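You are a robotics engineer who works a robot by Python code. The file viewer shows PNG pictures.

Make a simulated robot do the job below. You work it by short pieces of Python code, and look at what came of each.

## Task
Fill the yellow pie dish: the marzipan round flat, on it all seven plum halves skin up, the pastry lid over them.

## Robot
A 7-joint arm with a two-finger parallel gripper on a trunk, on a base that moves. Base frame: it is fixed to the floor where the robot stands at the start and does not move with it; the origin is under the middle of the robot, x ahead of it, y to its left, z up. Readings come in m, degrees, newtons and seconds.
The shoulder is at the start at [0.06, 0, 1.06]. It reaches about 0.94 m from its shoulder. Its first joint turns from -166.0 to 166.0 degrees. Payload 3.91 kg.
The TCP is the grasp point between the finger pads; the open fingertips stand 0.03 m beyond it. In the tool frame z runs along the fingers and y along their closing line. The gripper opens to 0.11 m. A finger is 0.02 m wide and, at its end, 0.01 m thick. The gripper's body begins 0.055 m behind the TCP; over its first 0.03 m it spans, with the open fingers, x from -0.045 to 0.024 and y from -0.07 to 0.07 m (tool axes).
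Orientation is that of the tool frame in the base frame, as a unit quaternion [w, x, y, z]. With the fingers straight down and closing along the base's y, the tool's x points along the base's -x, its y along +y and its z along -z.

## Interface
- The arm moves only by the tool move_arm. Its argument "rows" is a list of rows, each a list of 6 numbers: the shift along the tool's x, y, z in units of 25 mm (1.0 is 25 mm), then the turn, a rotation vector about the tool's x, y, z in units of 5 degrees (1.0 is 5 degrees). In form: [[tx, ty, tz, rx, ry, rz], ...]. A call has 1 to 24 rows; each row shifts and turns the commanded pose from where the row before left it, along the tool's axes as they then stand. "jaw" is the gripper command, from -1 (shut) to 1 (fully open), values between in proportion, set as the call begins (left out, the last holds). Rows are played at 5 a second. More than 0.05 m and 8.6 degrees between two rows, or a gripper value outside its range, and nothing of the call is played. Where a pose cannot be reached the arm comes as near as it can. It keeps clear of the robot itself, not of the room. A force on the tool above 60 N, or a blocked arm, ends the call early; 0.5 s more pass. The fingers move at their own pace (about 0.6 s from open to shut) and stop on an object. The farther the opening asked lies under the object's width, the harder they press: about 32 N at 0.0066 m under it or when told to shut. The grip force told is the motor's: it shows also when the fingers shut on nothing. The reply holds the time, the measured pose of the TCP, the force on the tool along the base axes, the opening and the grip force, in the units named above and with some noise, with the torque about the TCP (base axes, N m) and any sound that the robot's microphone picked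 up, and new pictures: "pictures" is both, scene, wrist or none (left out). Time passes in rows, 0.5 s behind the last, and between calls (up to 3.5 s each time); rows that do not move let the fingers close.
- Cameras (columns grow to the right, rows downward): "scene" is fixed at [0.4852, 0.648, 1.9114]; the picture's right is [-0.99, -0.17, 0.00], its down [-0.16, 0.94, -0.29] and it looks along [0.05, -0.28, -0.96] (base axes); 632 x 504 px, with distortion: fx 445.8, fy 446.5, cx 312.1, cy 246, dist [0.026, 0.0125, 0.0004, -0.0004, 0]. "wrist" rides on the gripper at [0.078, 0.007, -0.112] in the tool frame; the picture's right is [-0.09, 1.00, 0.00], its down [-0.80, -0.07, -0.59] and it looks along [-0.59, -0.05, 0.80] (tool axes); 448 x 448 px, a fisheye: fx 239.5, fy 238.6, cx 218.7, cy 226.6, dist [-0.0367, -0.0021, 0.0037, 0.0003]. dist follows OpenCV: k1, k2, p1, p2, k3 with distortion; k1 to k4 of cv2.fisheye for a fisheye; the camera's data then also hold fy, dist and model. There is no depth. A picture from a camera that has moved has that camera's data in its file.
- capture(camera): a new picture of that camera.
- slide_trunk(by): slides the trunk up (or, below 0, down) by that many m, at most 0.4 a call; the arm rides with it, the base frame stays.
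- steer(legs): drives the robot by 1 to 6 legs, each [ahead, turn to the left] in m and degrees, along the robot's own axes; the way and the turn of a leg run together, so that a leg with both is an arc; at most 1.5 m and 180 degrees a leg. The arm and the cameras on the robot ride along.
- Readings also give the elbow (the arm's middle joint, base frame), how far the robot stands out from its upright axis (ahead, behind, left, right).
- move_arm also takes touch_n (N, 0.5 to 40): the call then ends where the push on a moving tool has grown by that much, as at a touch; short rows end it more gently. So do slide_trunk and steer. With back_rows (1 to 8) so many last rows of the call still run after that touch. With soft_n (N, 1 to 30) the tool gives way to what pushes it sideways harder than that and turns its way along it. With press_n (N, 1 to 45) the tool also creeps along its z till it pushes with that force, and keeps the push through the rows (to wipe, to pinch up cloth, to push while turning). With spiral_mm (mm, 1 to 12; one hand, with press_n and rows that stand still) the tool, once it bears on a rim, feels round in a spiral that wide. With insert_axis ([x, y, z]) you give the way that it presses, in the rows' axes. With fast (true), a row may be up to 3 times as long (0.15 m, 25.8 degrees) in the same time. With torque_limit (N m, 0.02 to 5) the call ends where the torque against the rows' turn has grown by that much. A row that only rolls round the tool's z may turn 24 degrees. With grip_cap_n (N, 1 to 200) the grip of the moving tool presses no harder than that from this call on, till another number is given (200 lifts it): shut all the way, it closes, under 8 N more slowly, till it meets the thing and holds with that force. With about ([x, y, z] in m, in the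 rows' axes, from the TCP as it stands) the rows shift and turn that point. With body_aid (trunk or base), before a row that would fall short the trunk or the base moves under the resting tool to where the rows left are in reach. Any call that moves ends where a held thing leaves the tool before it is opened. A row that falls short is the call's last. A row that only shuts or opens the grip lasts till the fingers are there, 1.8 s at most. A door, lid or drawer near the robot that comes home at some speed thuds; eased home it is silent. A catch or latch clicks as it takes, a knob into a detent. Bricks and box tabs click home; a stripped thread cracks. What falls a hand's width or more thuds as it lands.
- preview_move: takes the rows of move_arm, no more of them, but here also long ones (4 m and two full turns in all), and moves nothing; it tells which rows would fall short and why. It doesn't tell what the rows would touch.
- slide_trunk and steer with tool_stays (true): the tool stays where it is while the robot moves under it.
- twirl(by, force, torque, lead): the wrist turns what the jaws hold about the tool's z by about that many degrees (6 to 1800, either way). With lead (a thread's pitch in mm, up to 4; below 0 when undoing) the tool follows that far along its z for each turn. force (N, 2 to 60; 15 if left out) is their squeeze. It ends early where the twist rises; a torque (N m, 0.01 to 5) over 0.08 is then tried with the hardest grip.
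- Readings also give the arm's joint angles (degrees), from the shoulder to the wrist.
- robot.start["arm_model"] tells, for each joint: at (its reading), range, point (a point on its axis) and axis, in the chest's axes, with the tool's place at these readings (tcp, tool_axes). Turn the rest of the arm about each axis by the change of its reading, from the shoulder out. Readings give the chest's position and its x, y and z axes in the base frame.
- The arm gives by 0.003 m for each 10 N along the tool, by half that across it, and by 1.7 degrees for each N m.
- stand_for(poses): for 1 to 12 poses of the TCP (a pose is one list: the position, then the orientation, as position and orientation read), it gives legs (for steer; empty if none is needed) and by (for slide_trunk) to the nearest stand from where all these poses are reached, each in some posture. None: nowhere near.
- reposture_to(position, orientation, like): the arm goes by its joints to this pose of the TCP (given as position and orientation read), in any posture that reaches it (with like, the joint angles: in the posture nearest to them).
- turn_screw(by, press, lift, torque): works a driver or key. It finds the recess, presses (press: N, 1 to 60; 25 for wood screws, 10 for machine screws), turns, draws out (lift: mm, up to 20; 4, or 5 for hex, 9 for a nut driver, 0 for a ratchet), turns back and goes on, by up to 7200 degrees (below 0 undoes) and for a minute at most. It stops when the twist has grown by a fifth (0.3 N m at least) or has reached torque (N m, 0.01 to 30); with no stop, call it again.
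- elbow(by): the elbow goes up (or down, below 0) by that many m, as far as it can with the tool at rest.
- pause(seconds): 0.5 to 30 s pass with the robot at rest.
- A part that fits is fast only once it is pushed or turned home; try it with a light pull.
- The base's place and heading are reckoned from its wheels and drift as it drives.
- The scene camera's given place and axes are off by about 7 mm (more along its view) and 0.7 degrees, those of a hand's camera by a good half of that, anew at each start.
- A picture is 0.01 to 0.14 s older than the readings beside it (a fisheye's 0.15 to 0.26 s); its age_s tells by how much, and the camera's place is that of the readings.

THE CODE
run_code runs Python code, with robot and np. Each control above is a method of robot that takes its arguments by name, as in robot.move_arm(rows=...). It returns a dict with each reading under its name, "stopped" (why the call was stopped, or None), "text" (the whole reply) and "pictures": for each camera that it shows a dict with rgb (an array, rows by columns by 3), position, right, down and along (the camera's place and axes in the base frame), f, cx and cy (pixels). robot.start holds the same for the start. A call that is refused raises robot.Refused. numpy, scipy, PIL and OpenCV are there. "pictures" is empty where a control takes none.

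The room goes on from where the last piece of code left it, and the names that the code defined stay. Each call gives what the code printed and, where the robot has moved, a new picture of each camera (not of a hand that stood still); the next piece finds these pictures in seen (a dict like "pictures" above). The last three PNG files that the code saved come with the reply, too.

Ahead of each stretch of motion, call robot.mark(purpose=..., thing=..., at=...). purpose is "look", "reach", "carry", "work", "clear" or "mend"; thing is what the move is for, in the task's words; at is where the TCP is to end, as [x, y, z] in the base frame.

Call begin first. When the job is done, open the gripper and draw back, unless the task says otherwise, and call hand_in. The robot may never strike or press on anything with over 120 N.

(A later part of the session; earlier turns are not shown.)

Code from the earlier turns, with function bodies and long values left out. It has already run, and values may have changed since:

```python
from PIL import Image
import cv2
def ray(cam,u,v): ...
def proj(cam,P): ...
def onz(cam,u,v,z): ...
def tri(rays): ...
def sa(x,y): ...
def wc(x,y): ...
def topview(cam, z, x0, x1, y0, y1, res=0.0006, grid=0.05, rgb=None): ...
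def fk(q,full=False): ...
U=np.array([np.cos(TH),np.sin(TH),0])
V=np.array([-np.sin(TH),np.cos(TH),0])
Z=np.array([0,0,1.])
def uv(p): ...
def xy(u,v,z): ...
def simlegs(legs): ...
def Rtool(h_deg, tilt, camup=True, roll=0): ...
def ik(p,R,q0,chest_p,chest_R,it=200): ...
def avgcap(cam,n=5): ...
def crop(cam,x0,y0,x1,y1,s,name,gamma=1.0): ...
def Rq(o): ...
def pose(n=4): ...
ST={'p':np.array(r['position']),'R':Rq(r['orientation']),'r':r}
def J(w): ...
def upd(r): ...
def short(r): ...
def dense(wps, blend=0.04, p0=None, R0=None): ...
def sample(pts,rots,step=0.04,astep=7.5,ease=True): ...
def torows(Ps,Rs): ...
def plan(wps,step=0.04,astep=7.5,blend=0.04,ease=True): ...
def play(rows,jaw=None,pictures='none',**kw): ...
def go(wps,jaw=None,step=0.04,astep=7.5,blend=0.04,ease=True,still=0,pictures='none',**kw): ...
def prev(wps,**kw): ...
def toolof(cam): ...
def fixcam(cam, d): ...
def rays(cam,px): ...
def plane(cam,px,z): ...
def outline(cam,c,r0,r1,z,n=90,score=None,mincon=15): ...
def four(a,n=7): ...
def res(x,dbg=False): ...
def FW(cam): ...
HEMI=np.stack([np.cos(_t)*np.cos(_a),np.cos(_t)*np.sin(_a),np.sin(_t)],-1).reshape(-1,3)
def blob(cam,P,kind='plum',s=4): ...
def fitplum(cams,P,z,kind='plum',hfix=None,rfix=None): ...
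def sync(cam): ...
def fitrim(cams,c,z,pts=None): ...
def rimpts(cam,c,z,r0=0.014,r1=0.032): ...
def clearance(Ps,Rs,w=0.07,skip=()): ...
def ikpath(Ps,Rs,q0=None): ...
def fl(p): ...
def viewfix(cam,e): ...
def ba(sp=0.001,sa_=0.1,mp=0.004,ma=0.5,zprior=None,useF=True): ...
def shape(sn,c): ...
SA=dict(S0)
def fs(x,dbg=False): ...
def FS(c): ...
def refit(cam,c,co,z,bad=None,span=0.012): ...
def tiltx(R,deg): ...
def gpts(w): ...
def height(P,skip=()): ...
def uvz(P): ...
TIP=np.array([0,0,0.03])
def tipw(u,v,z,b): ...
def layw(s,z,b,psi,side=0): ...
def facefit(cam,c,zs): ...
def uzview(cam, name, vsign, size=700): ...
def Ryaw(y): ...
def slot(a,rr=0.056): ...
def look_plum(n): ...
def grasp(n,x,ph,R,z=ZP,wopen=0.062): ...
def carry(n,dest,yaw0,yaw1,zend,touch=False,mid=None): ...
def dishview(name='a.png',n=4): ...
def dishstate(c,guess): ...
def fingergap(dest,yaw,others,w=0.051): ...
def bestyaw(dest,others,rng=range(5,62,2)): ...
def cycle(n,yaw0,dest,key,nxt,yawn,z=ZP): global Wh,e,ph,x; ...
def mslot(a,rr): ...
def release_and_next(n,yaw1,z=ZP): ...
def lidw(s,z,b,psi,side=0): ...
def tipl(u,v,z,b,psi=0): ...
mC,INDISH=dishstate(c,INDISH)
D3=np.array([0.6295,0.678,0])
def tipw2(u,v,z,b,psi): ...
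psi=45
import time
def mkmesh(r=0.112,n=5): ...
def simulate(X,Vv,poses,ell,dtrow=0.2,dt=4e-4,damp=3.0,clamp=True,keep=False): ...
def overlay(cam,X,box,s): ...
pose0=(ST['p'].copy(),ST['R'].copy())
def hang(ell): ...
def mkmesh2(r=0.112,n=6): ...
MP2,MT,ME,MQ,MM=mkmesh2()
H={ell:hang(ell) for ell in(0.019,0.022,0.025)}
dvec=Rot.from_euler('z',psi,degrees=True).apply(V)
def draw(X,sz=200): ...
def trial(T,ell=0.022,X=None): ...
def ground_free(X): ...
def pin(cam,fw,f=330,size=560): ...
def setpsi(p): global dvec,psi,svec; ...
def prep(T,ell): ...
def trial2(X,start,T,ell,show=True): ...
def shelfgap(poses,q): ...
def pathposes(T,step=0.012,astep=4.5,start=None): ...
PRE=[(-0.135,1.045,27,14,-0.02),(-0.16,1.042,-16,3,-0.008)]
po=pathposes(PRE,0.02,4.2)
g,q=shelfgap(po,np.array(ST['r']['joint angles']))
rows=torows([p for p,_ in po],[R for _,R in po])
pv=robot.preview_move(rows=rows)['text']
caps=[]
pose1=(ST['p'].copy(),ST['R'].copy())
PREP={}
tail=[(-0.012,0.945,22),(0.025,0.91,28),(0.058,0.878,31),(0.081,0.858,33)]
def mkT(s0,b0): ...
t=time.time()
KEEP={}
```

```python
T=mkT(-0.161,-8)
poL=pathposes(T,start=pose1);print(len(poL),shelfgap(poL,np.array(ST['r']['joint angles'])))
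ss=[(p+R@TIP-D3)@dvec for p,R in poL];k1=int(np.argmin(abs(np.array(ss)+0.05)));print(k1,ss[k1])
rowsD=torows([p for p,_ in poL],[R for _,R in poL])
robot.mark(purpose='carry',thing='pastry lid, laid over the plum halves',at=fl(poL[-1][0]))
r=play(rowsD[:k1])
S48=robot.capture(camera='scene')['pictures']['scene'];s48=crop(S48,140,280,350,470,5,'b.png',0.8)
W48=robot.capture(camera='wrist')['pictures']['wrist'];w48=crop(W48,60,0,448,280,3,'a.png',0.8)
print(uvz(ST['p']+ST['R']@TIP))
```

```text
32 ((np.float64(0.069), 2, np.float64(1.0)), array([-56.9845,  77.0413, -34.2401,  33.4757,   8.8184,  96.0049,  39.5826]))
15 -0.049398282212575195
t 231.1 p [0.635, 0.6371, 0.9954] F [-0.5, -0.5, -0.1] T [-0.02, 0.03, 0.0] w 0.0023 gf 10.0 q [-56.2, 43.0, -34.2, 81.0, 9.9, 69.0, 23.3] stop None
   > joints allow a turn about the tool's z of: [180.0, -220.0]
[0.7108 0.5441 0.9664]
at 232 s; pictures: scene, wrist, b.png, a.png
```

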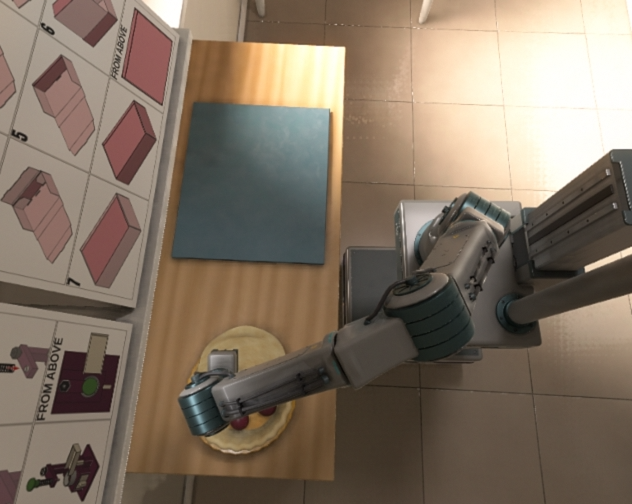

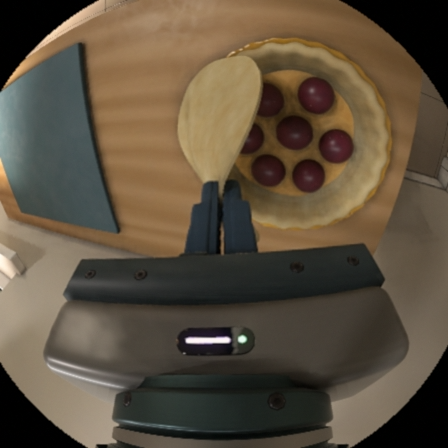

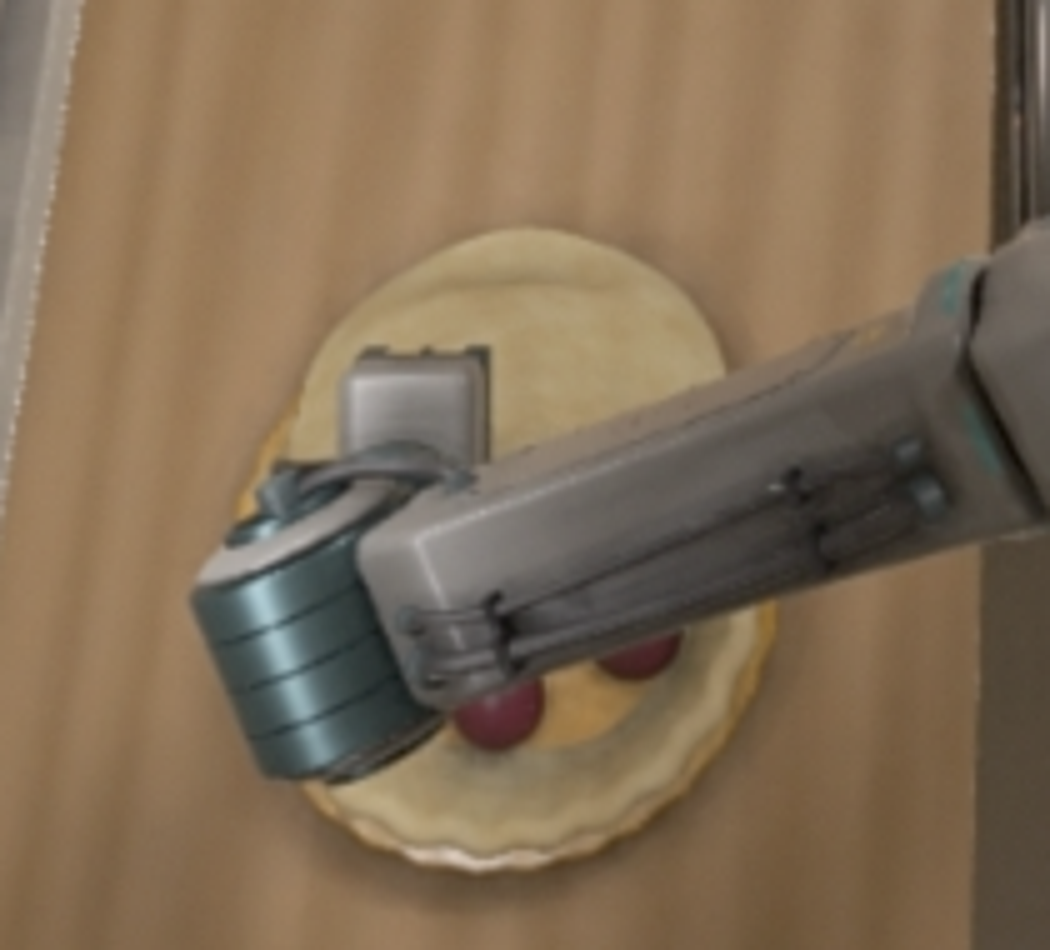

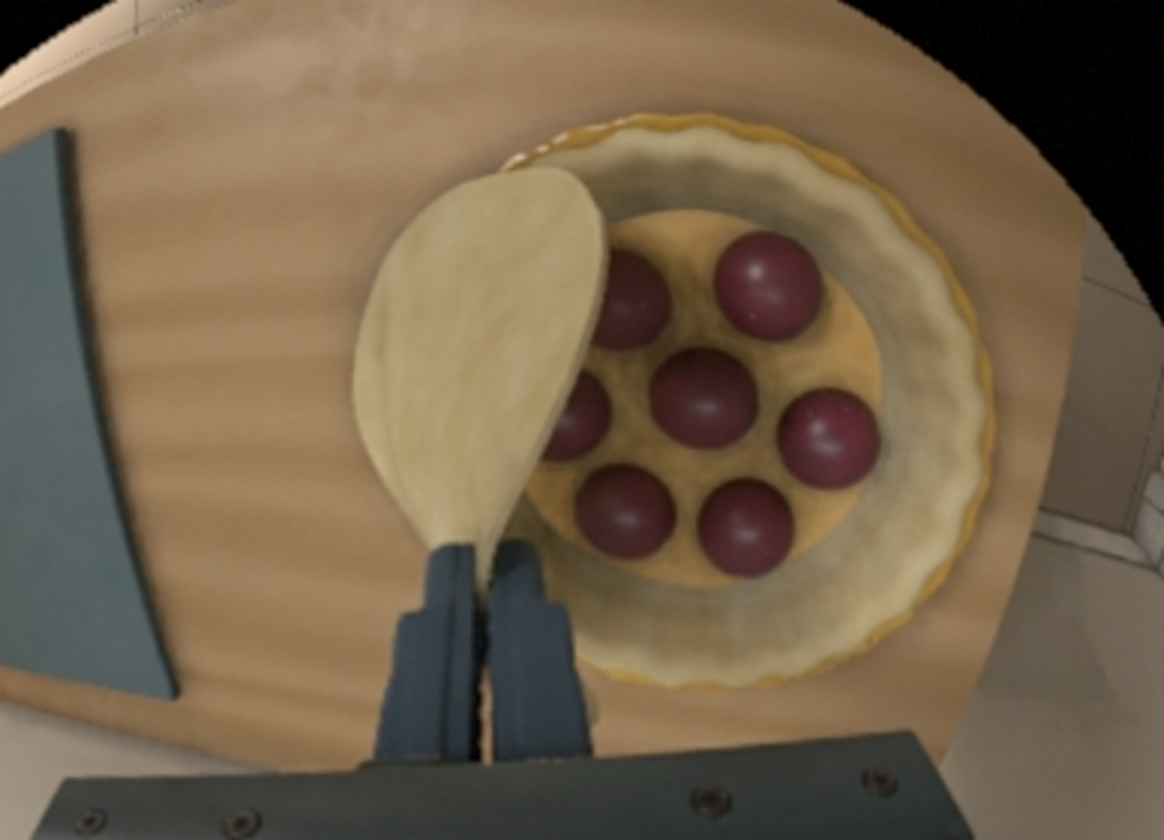

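```python
k2=int(np.argmin(abs(np.array(ss)-0.06)));print(k2,ss[k2])
r=play(rowsD[k1:k2])
S49=avgcap('scene',2);Image.fromarray(topview(FS(S49),0.838,0.48,0.80,0.50,0.84,0.00035)).save('b.png')
W49=robot.capture(camera='wrist')['pictures']['wrist'];w49=crop(W49,60,0,448,280,3,'a.png',0.8)
print(uvz(ST['p']+ST['R']@TIP))
```

```text
28 0.0598662630184654
t 235.1 p [0.6151, 0.7516, 0.9003] F [0.9, 1.1, 0.9] T [0.0, -0.01, -0.03] w 0.0023 gf 9.9 q [-59.2, 69.8, -34.3, 47.2, 8.1, 88.6, 36.9] stop None
   > joints allow a turn about the tool's z of: [150.0, -230.0]
[0.7059 0.6523 0.8747]
at 235 s; pictures: scene, wrist, b.png, a.png
```

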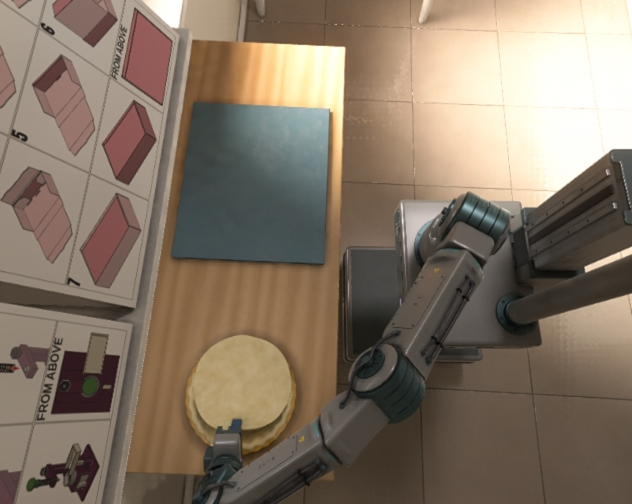

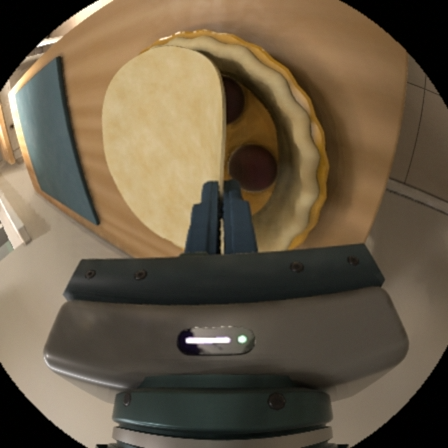

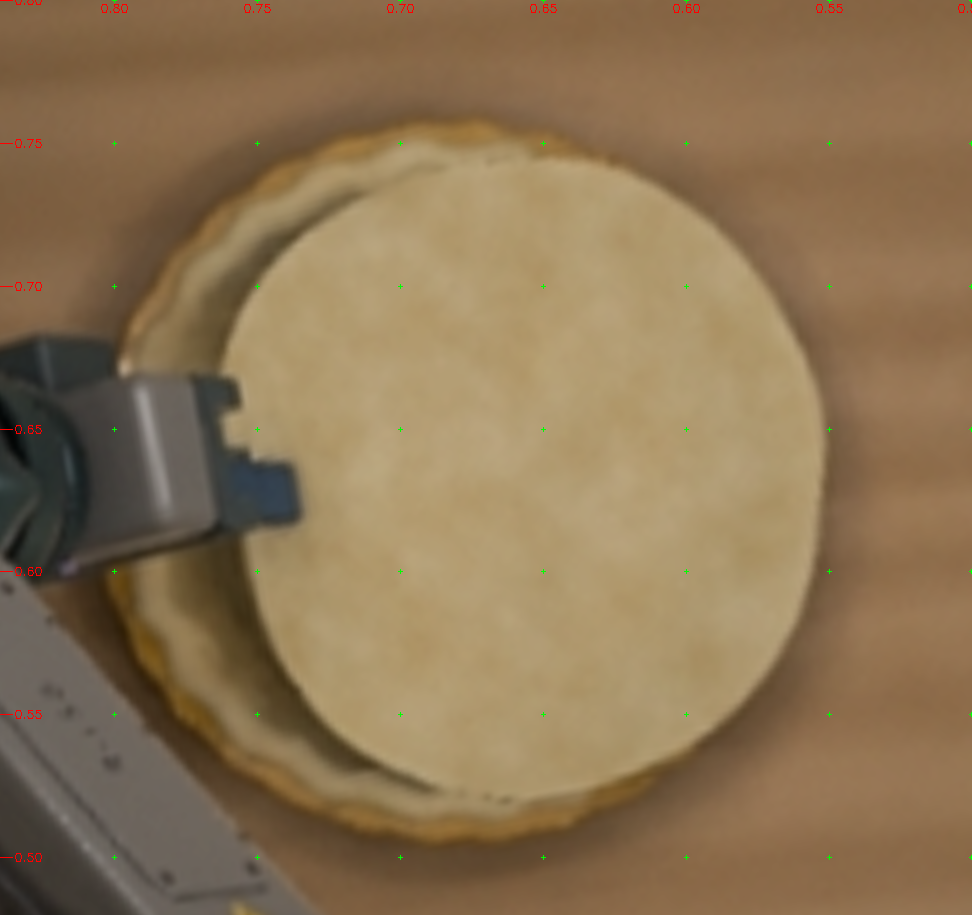

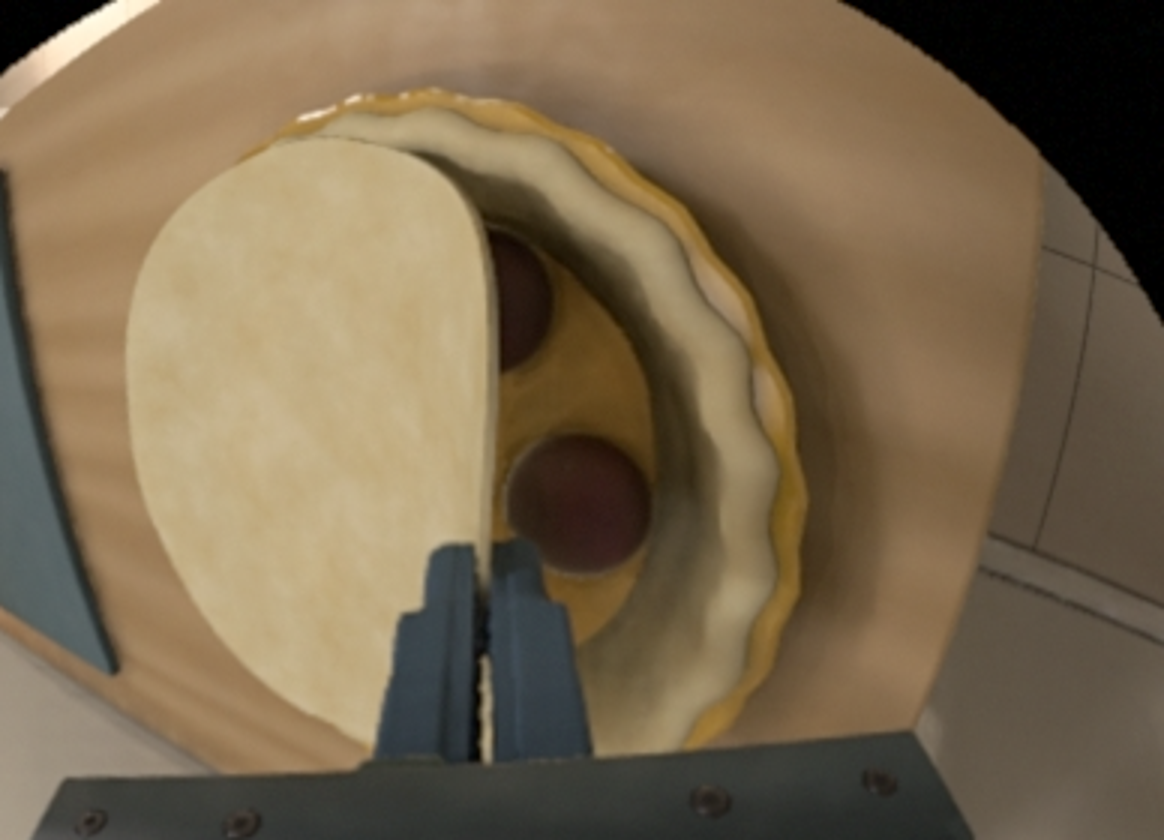

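```python
e2=layw(0.083,0.858,33,psi,0.003)
rows=plan([e2],step=0.008,ease=False);print(robot.preview_move(rows=rows)['text'],clearance([e2[0]],[e2[1]],0.014))
r=play(rows+[[0]*6])
S50=avgcap('scene',3);Image.fromarray(topview(FS(S50),0.838,0.48,0.80,0.50,0.84,0.00035)).save('b.png')
W50=robot.capture(camera='wrist')['pictures']['wrist'];w50=crop(W50,60,0,448,280,3,'a.png',0.8)
print(uvz(ST['p']+ST['R']@TIP))
ret=[layw(0.083+0.018,0.858+0.02,32,psi+4,0.003),layw(0.105,0.905,22,psi+14,0.0),layw(0.07,0.96,8,psi+20,-0.03)]
Ps,Rs=sample(*dense(ret,0.015),0.012,4);ikpath(Ps,Rs);print(robot.preview_move(rows=torows(Ps,Rs))['text'])
```

```text
every row is in reach {'tip': (0.0253, 0), 'body': (0.0968, 0), 'cam': (0.1572, 0)}
t 236.7 p [0.6148, 0.777, 0.8832] F [-1.1, 0.3, -0.7] T [0.01, 0.01, 0.0] w 0.0023 gf 9.8 q [-56.2, 78.0, -33.6, 30.9, 8.4, 97.1, 40.1] stop None
   > joints allow a turn about the tool's z of: [140.0, -220.0]
[0.7088 0.6769 0.858 ]
ik err 0.0 min [-64.  41. -34.  30.   8.  64.  14.] max [-56.  78. -28.  81.  12.  98.  40.] end [-62.  41. -28.  81.  12.  64.  14.]
every row is in reach
at 237 s; pictures: scene, wrist, b.png, a.png
```

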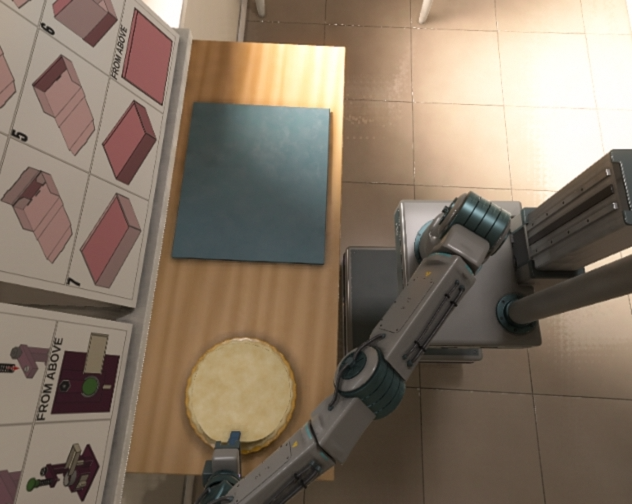

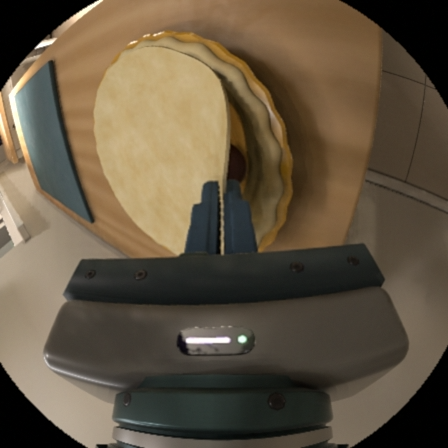

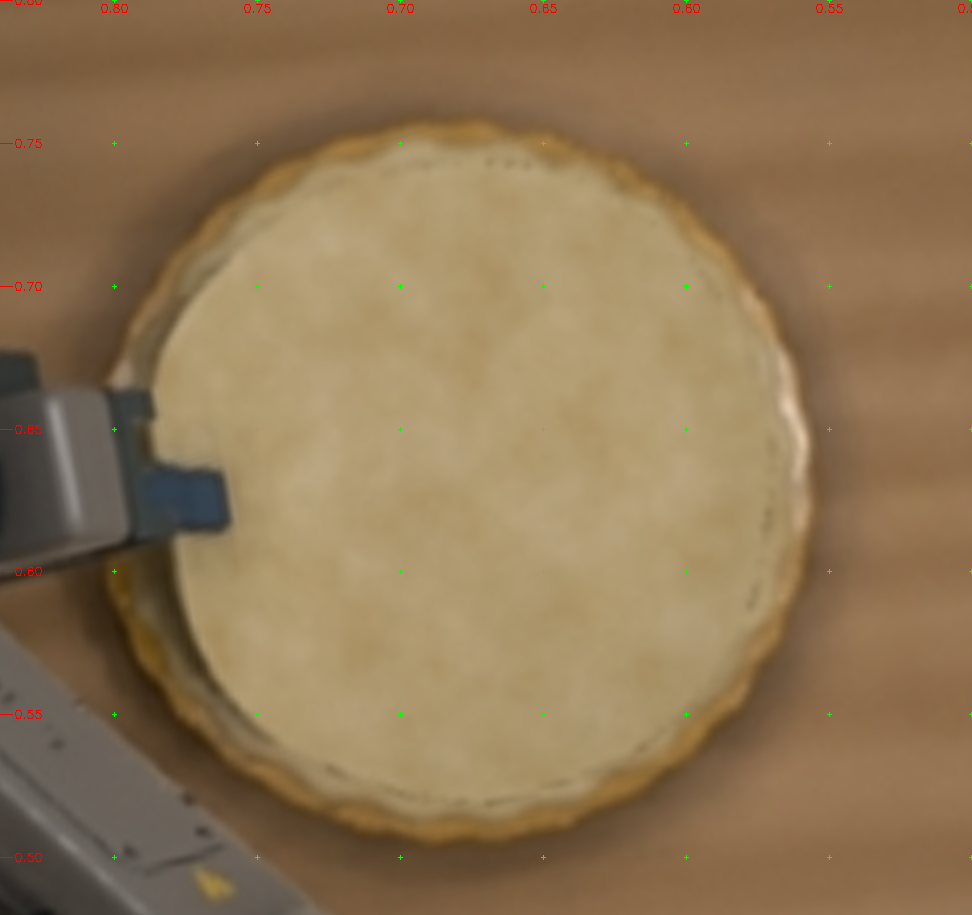

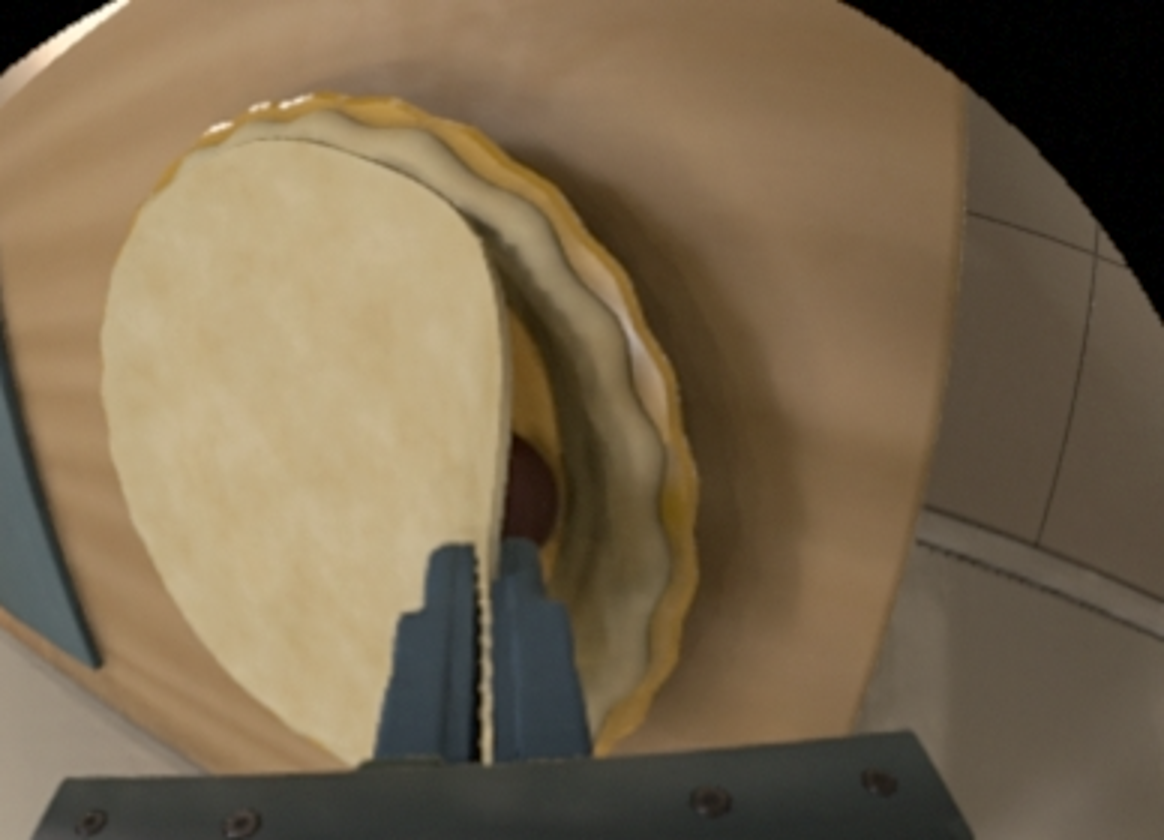

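```python
fin=(xy(0.52,0.47,1.0),Ryaw(30))
robot.mark(purpose='clear',thing='pastry lid',at=fl(fin[0]))
r=play([[0]*6],jaw=J(0.018))
ret=[layw(0.083+0.018,0.858+0.02,32,psi+2,0.003),layw(0.112,0.905,25,psi+10,0.0)]
Ps,Rs=sample(*dense(ret,0.015),0.011,4,ease=False);rows=torows(Ps,Rs)
Ps2,Rs2_=sample(*dense([(ret[-1][0]+0.05*Z-0.04*U-0.02*V,layw(0,0,15,psi+16)[1]),fin],0.04,p0=Ps[-1],R0=Rs[-1]),0.03,6)
rows+=torows(Ps2,Rs2_)+[[0]*6]*2;print(len(rows),robot.preview_move(rows=rows)['text'])
r=play(rows)
S51=avgcap('scene',4);Image.fromarray(topview(FS(S51),0.838,0.48,0.80,0.52,0.84,0.00035)).save('b.png')
W51=avgcap('wrist',3);w51=crop(W51,60,40,448,280,3,'a.png',0.8)
```

```text
t 237.2 p [0.6147, 0.7772, 0.8832] F [-0.7, -0.1, -0.4] T [-0.02, 0.03, 0.02] w 0.0184 gf 0.0 q [-56.1, 78.2, -33.6, 30.6, 8.5, 97.2, 40.1] stop None
   > mean force: [0.22, 0.15, -0.56]
   > joints allow a turn about the tool's z of: [140.0, -220.0]
20 every row is in reach
t 241.3 p [0.4542, 0.5312, 1.0012] F [-0.3, -0.2, 0.8] T [-0.02, 0.0, -0.01] w 0.0184 gf 0.1 q [-64.1, 8.6, -30.0, 128.9, 6.4, 43.6, 2.3] stop None
   > mean force: [-0.41, -0.08, -0.3]
   > joints allow a turn about the tool's z of: [230.0, -180.0]
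at 241 s; pictures: scene, wrist, b.png, a.png
```

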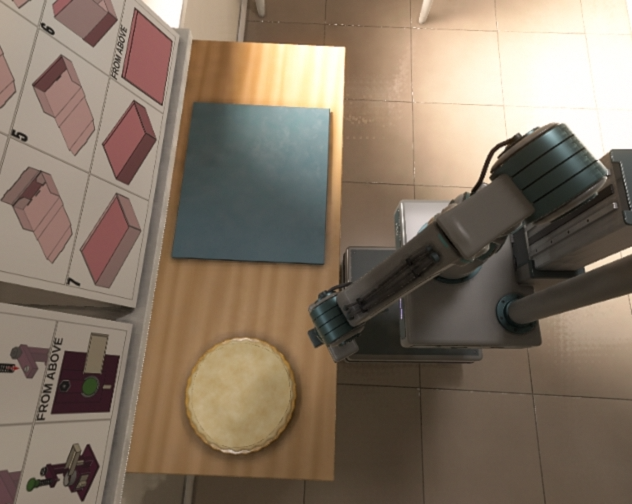

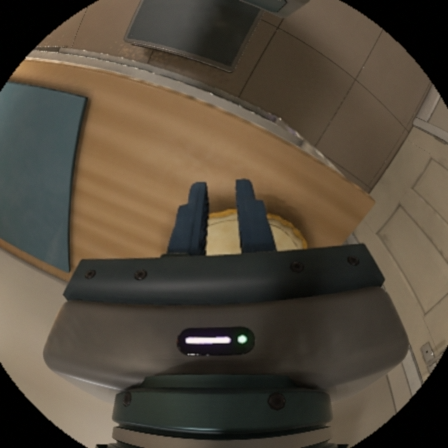

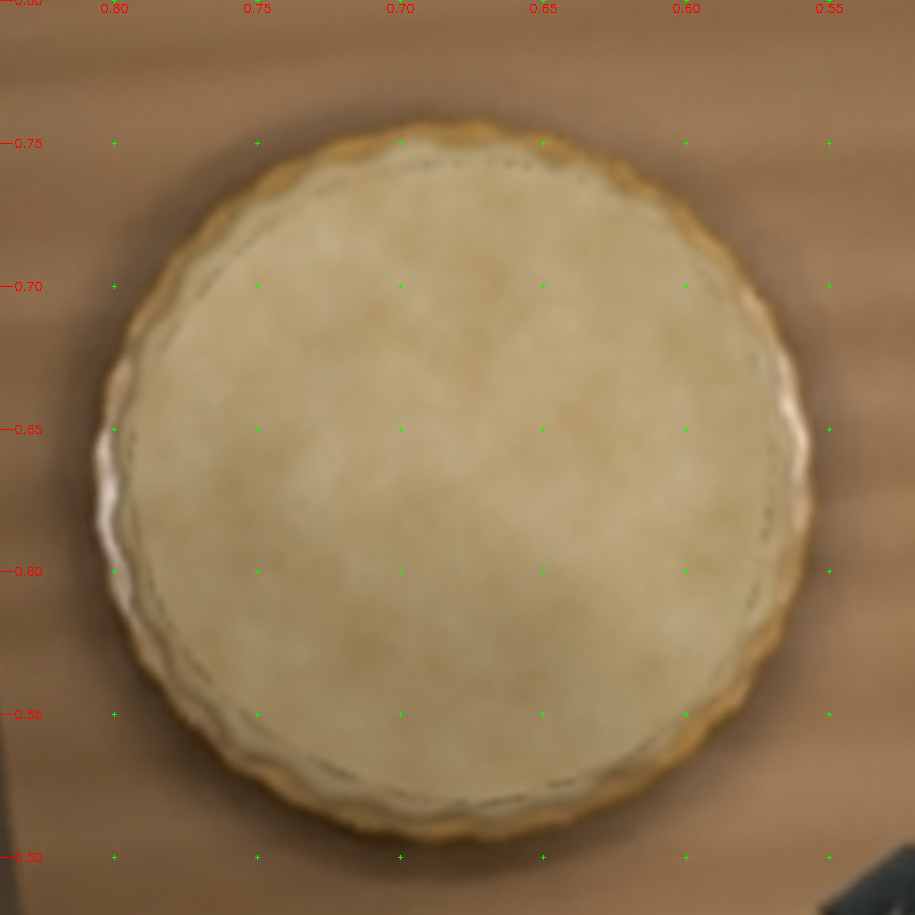

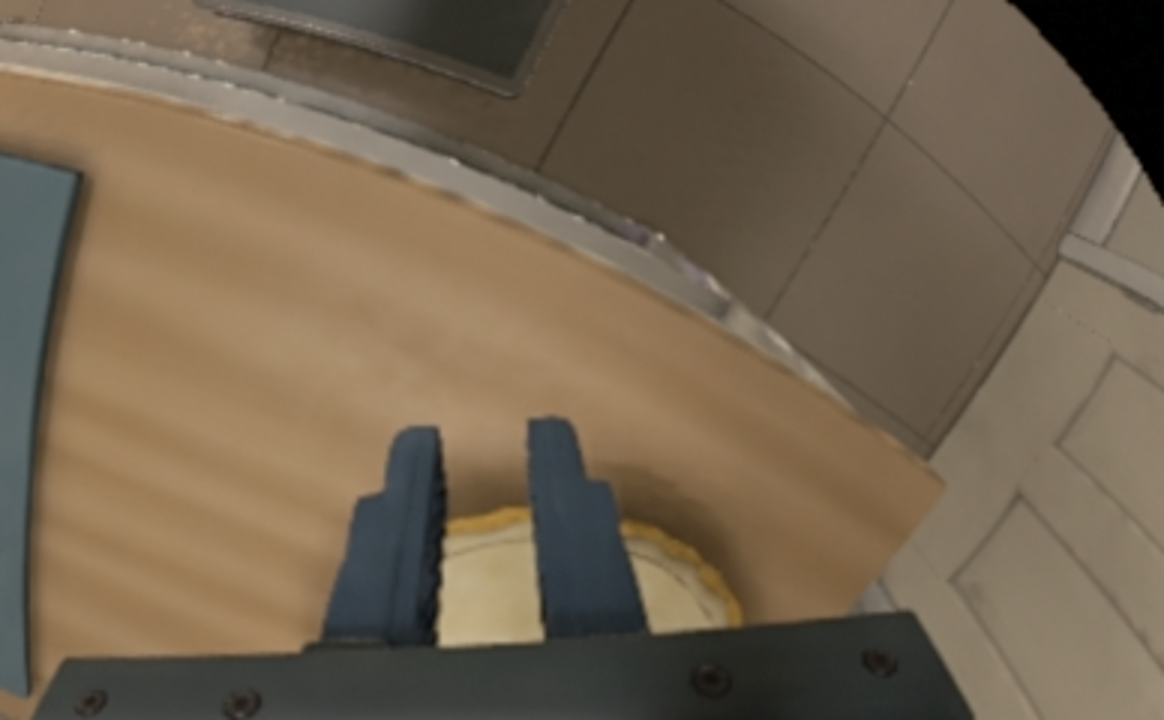

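```python
robot.mark(purpose='clear',thing='pastry lid',at=fl(ST['p']))
r=play([[0]*6],jaw=1)
ims=[]
for Wx in(W48,W49,W50):
    c_=FW(Wx);im=cv2.resize((255*(Wx['rgb'][20:250,150:410]/255.)**0.7).astype(np.uint8),None,fx=2,fy=2,interpolation=cv2.INTER_CUBIC)
    for k,v in INDISH.items():
        h=cv2.convexHull(((proj(c_,HEMI*[.0222,.0222,.021]+[v[0],v[1],0.811])-[150,20]+.5)*2).astype(np.int32));cv2.polylines(im,[h],True,(0,255,0),1)
    ims.append(im)
Image.fromarray(np.hstack(ims)).save('a.png')
S52=avgcap('scene',4)
Image.fromarray(np.hstack([SA['rgb'][20:490,110:360],S52['rgb'][20:490,110:360]])).resize((1000,940),Image.BICUBIC).save('b.png')
```

```text
t 242.3 p [0.4542, 0.5316, 1.001] F [-0.7, -0.5, 0.0] T [0.02, -0.01, 0.0] w 0.1099 gf 0.0 q [-64.1, 8.7, -29.8, 128.8, 6.4, 43.7, 2.0] stop None
   > mean force: [0.14, 0.33, -0.1]
   > joints allow a turn about the tool's z of: [230.0, -180.0]
at 242 s; pictures: scene, wrist, a.png, b.png
```

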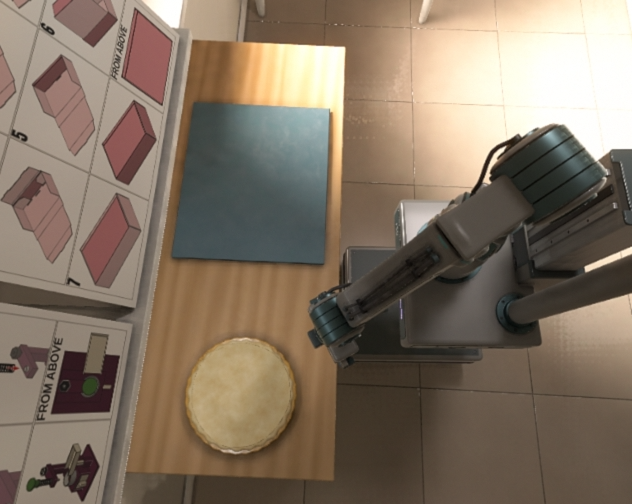

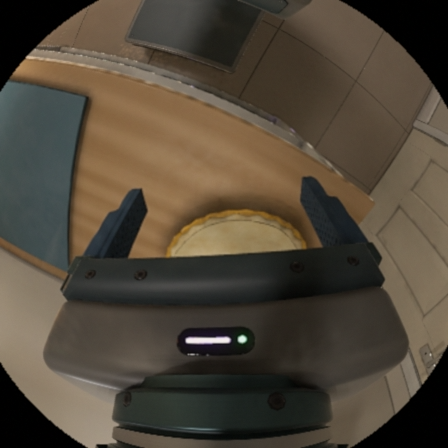

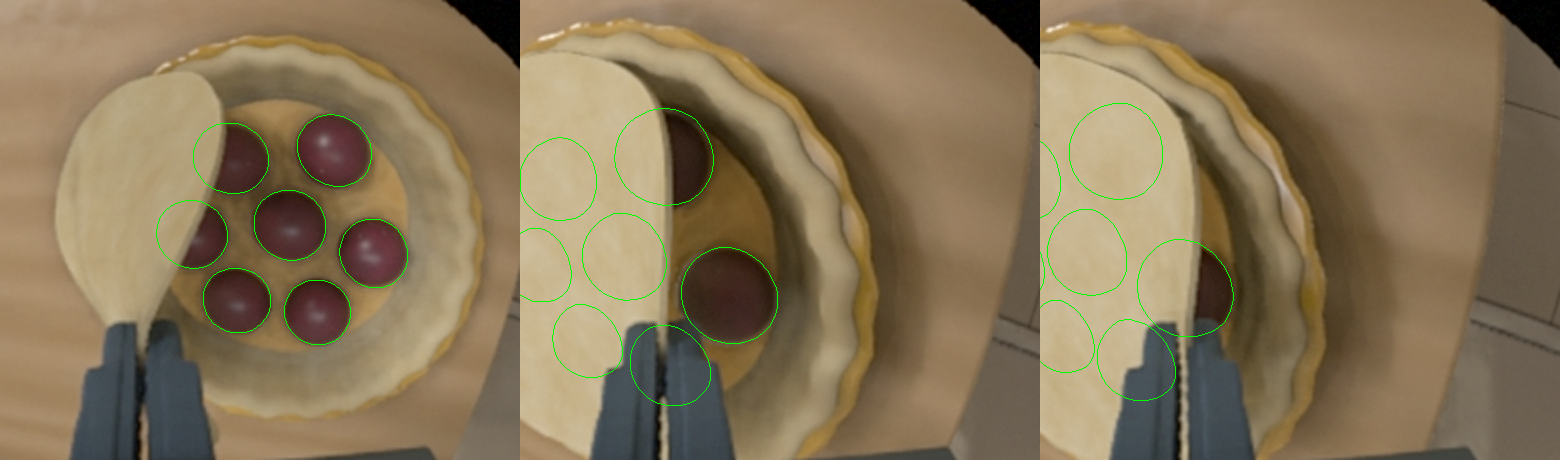

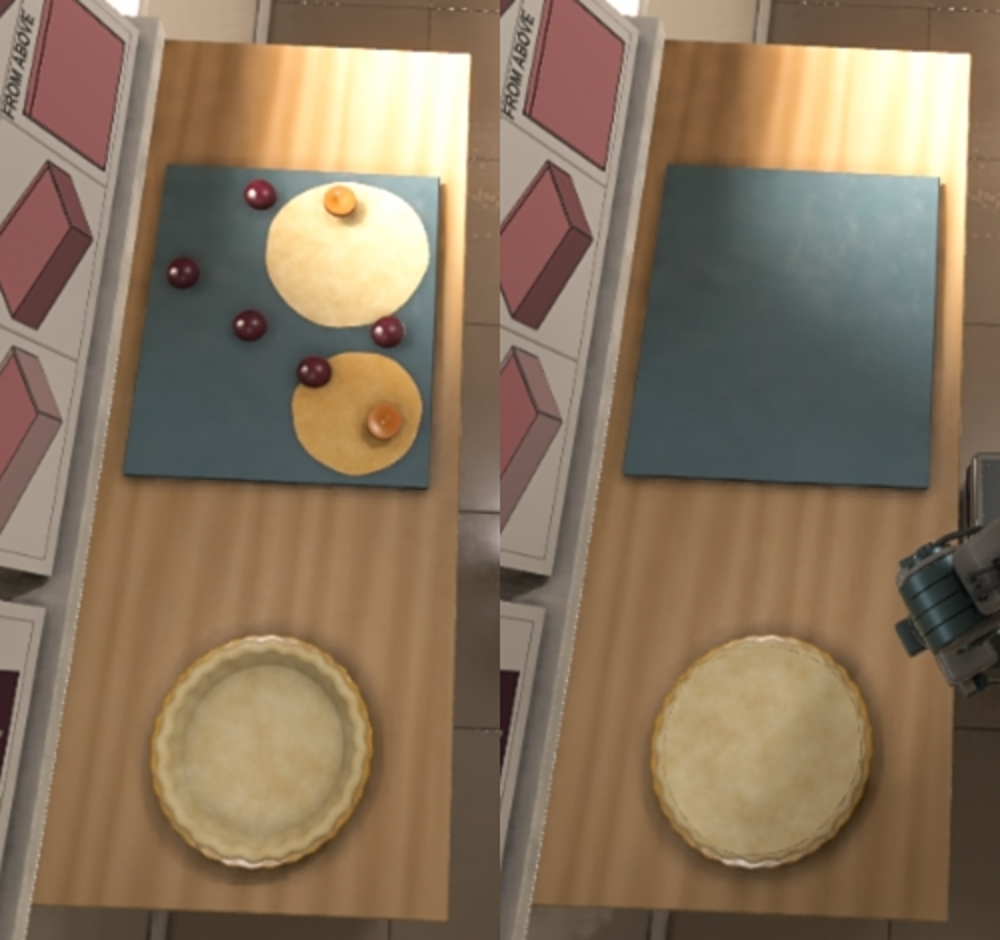

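Request:
hand_in()

```text
Handed in.
```

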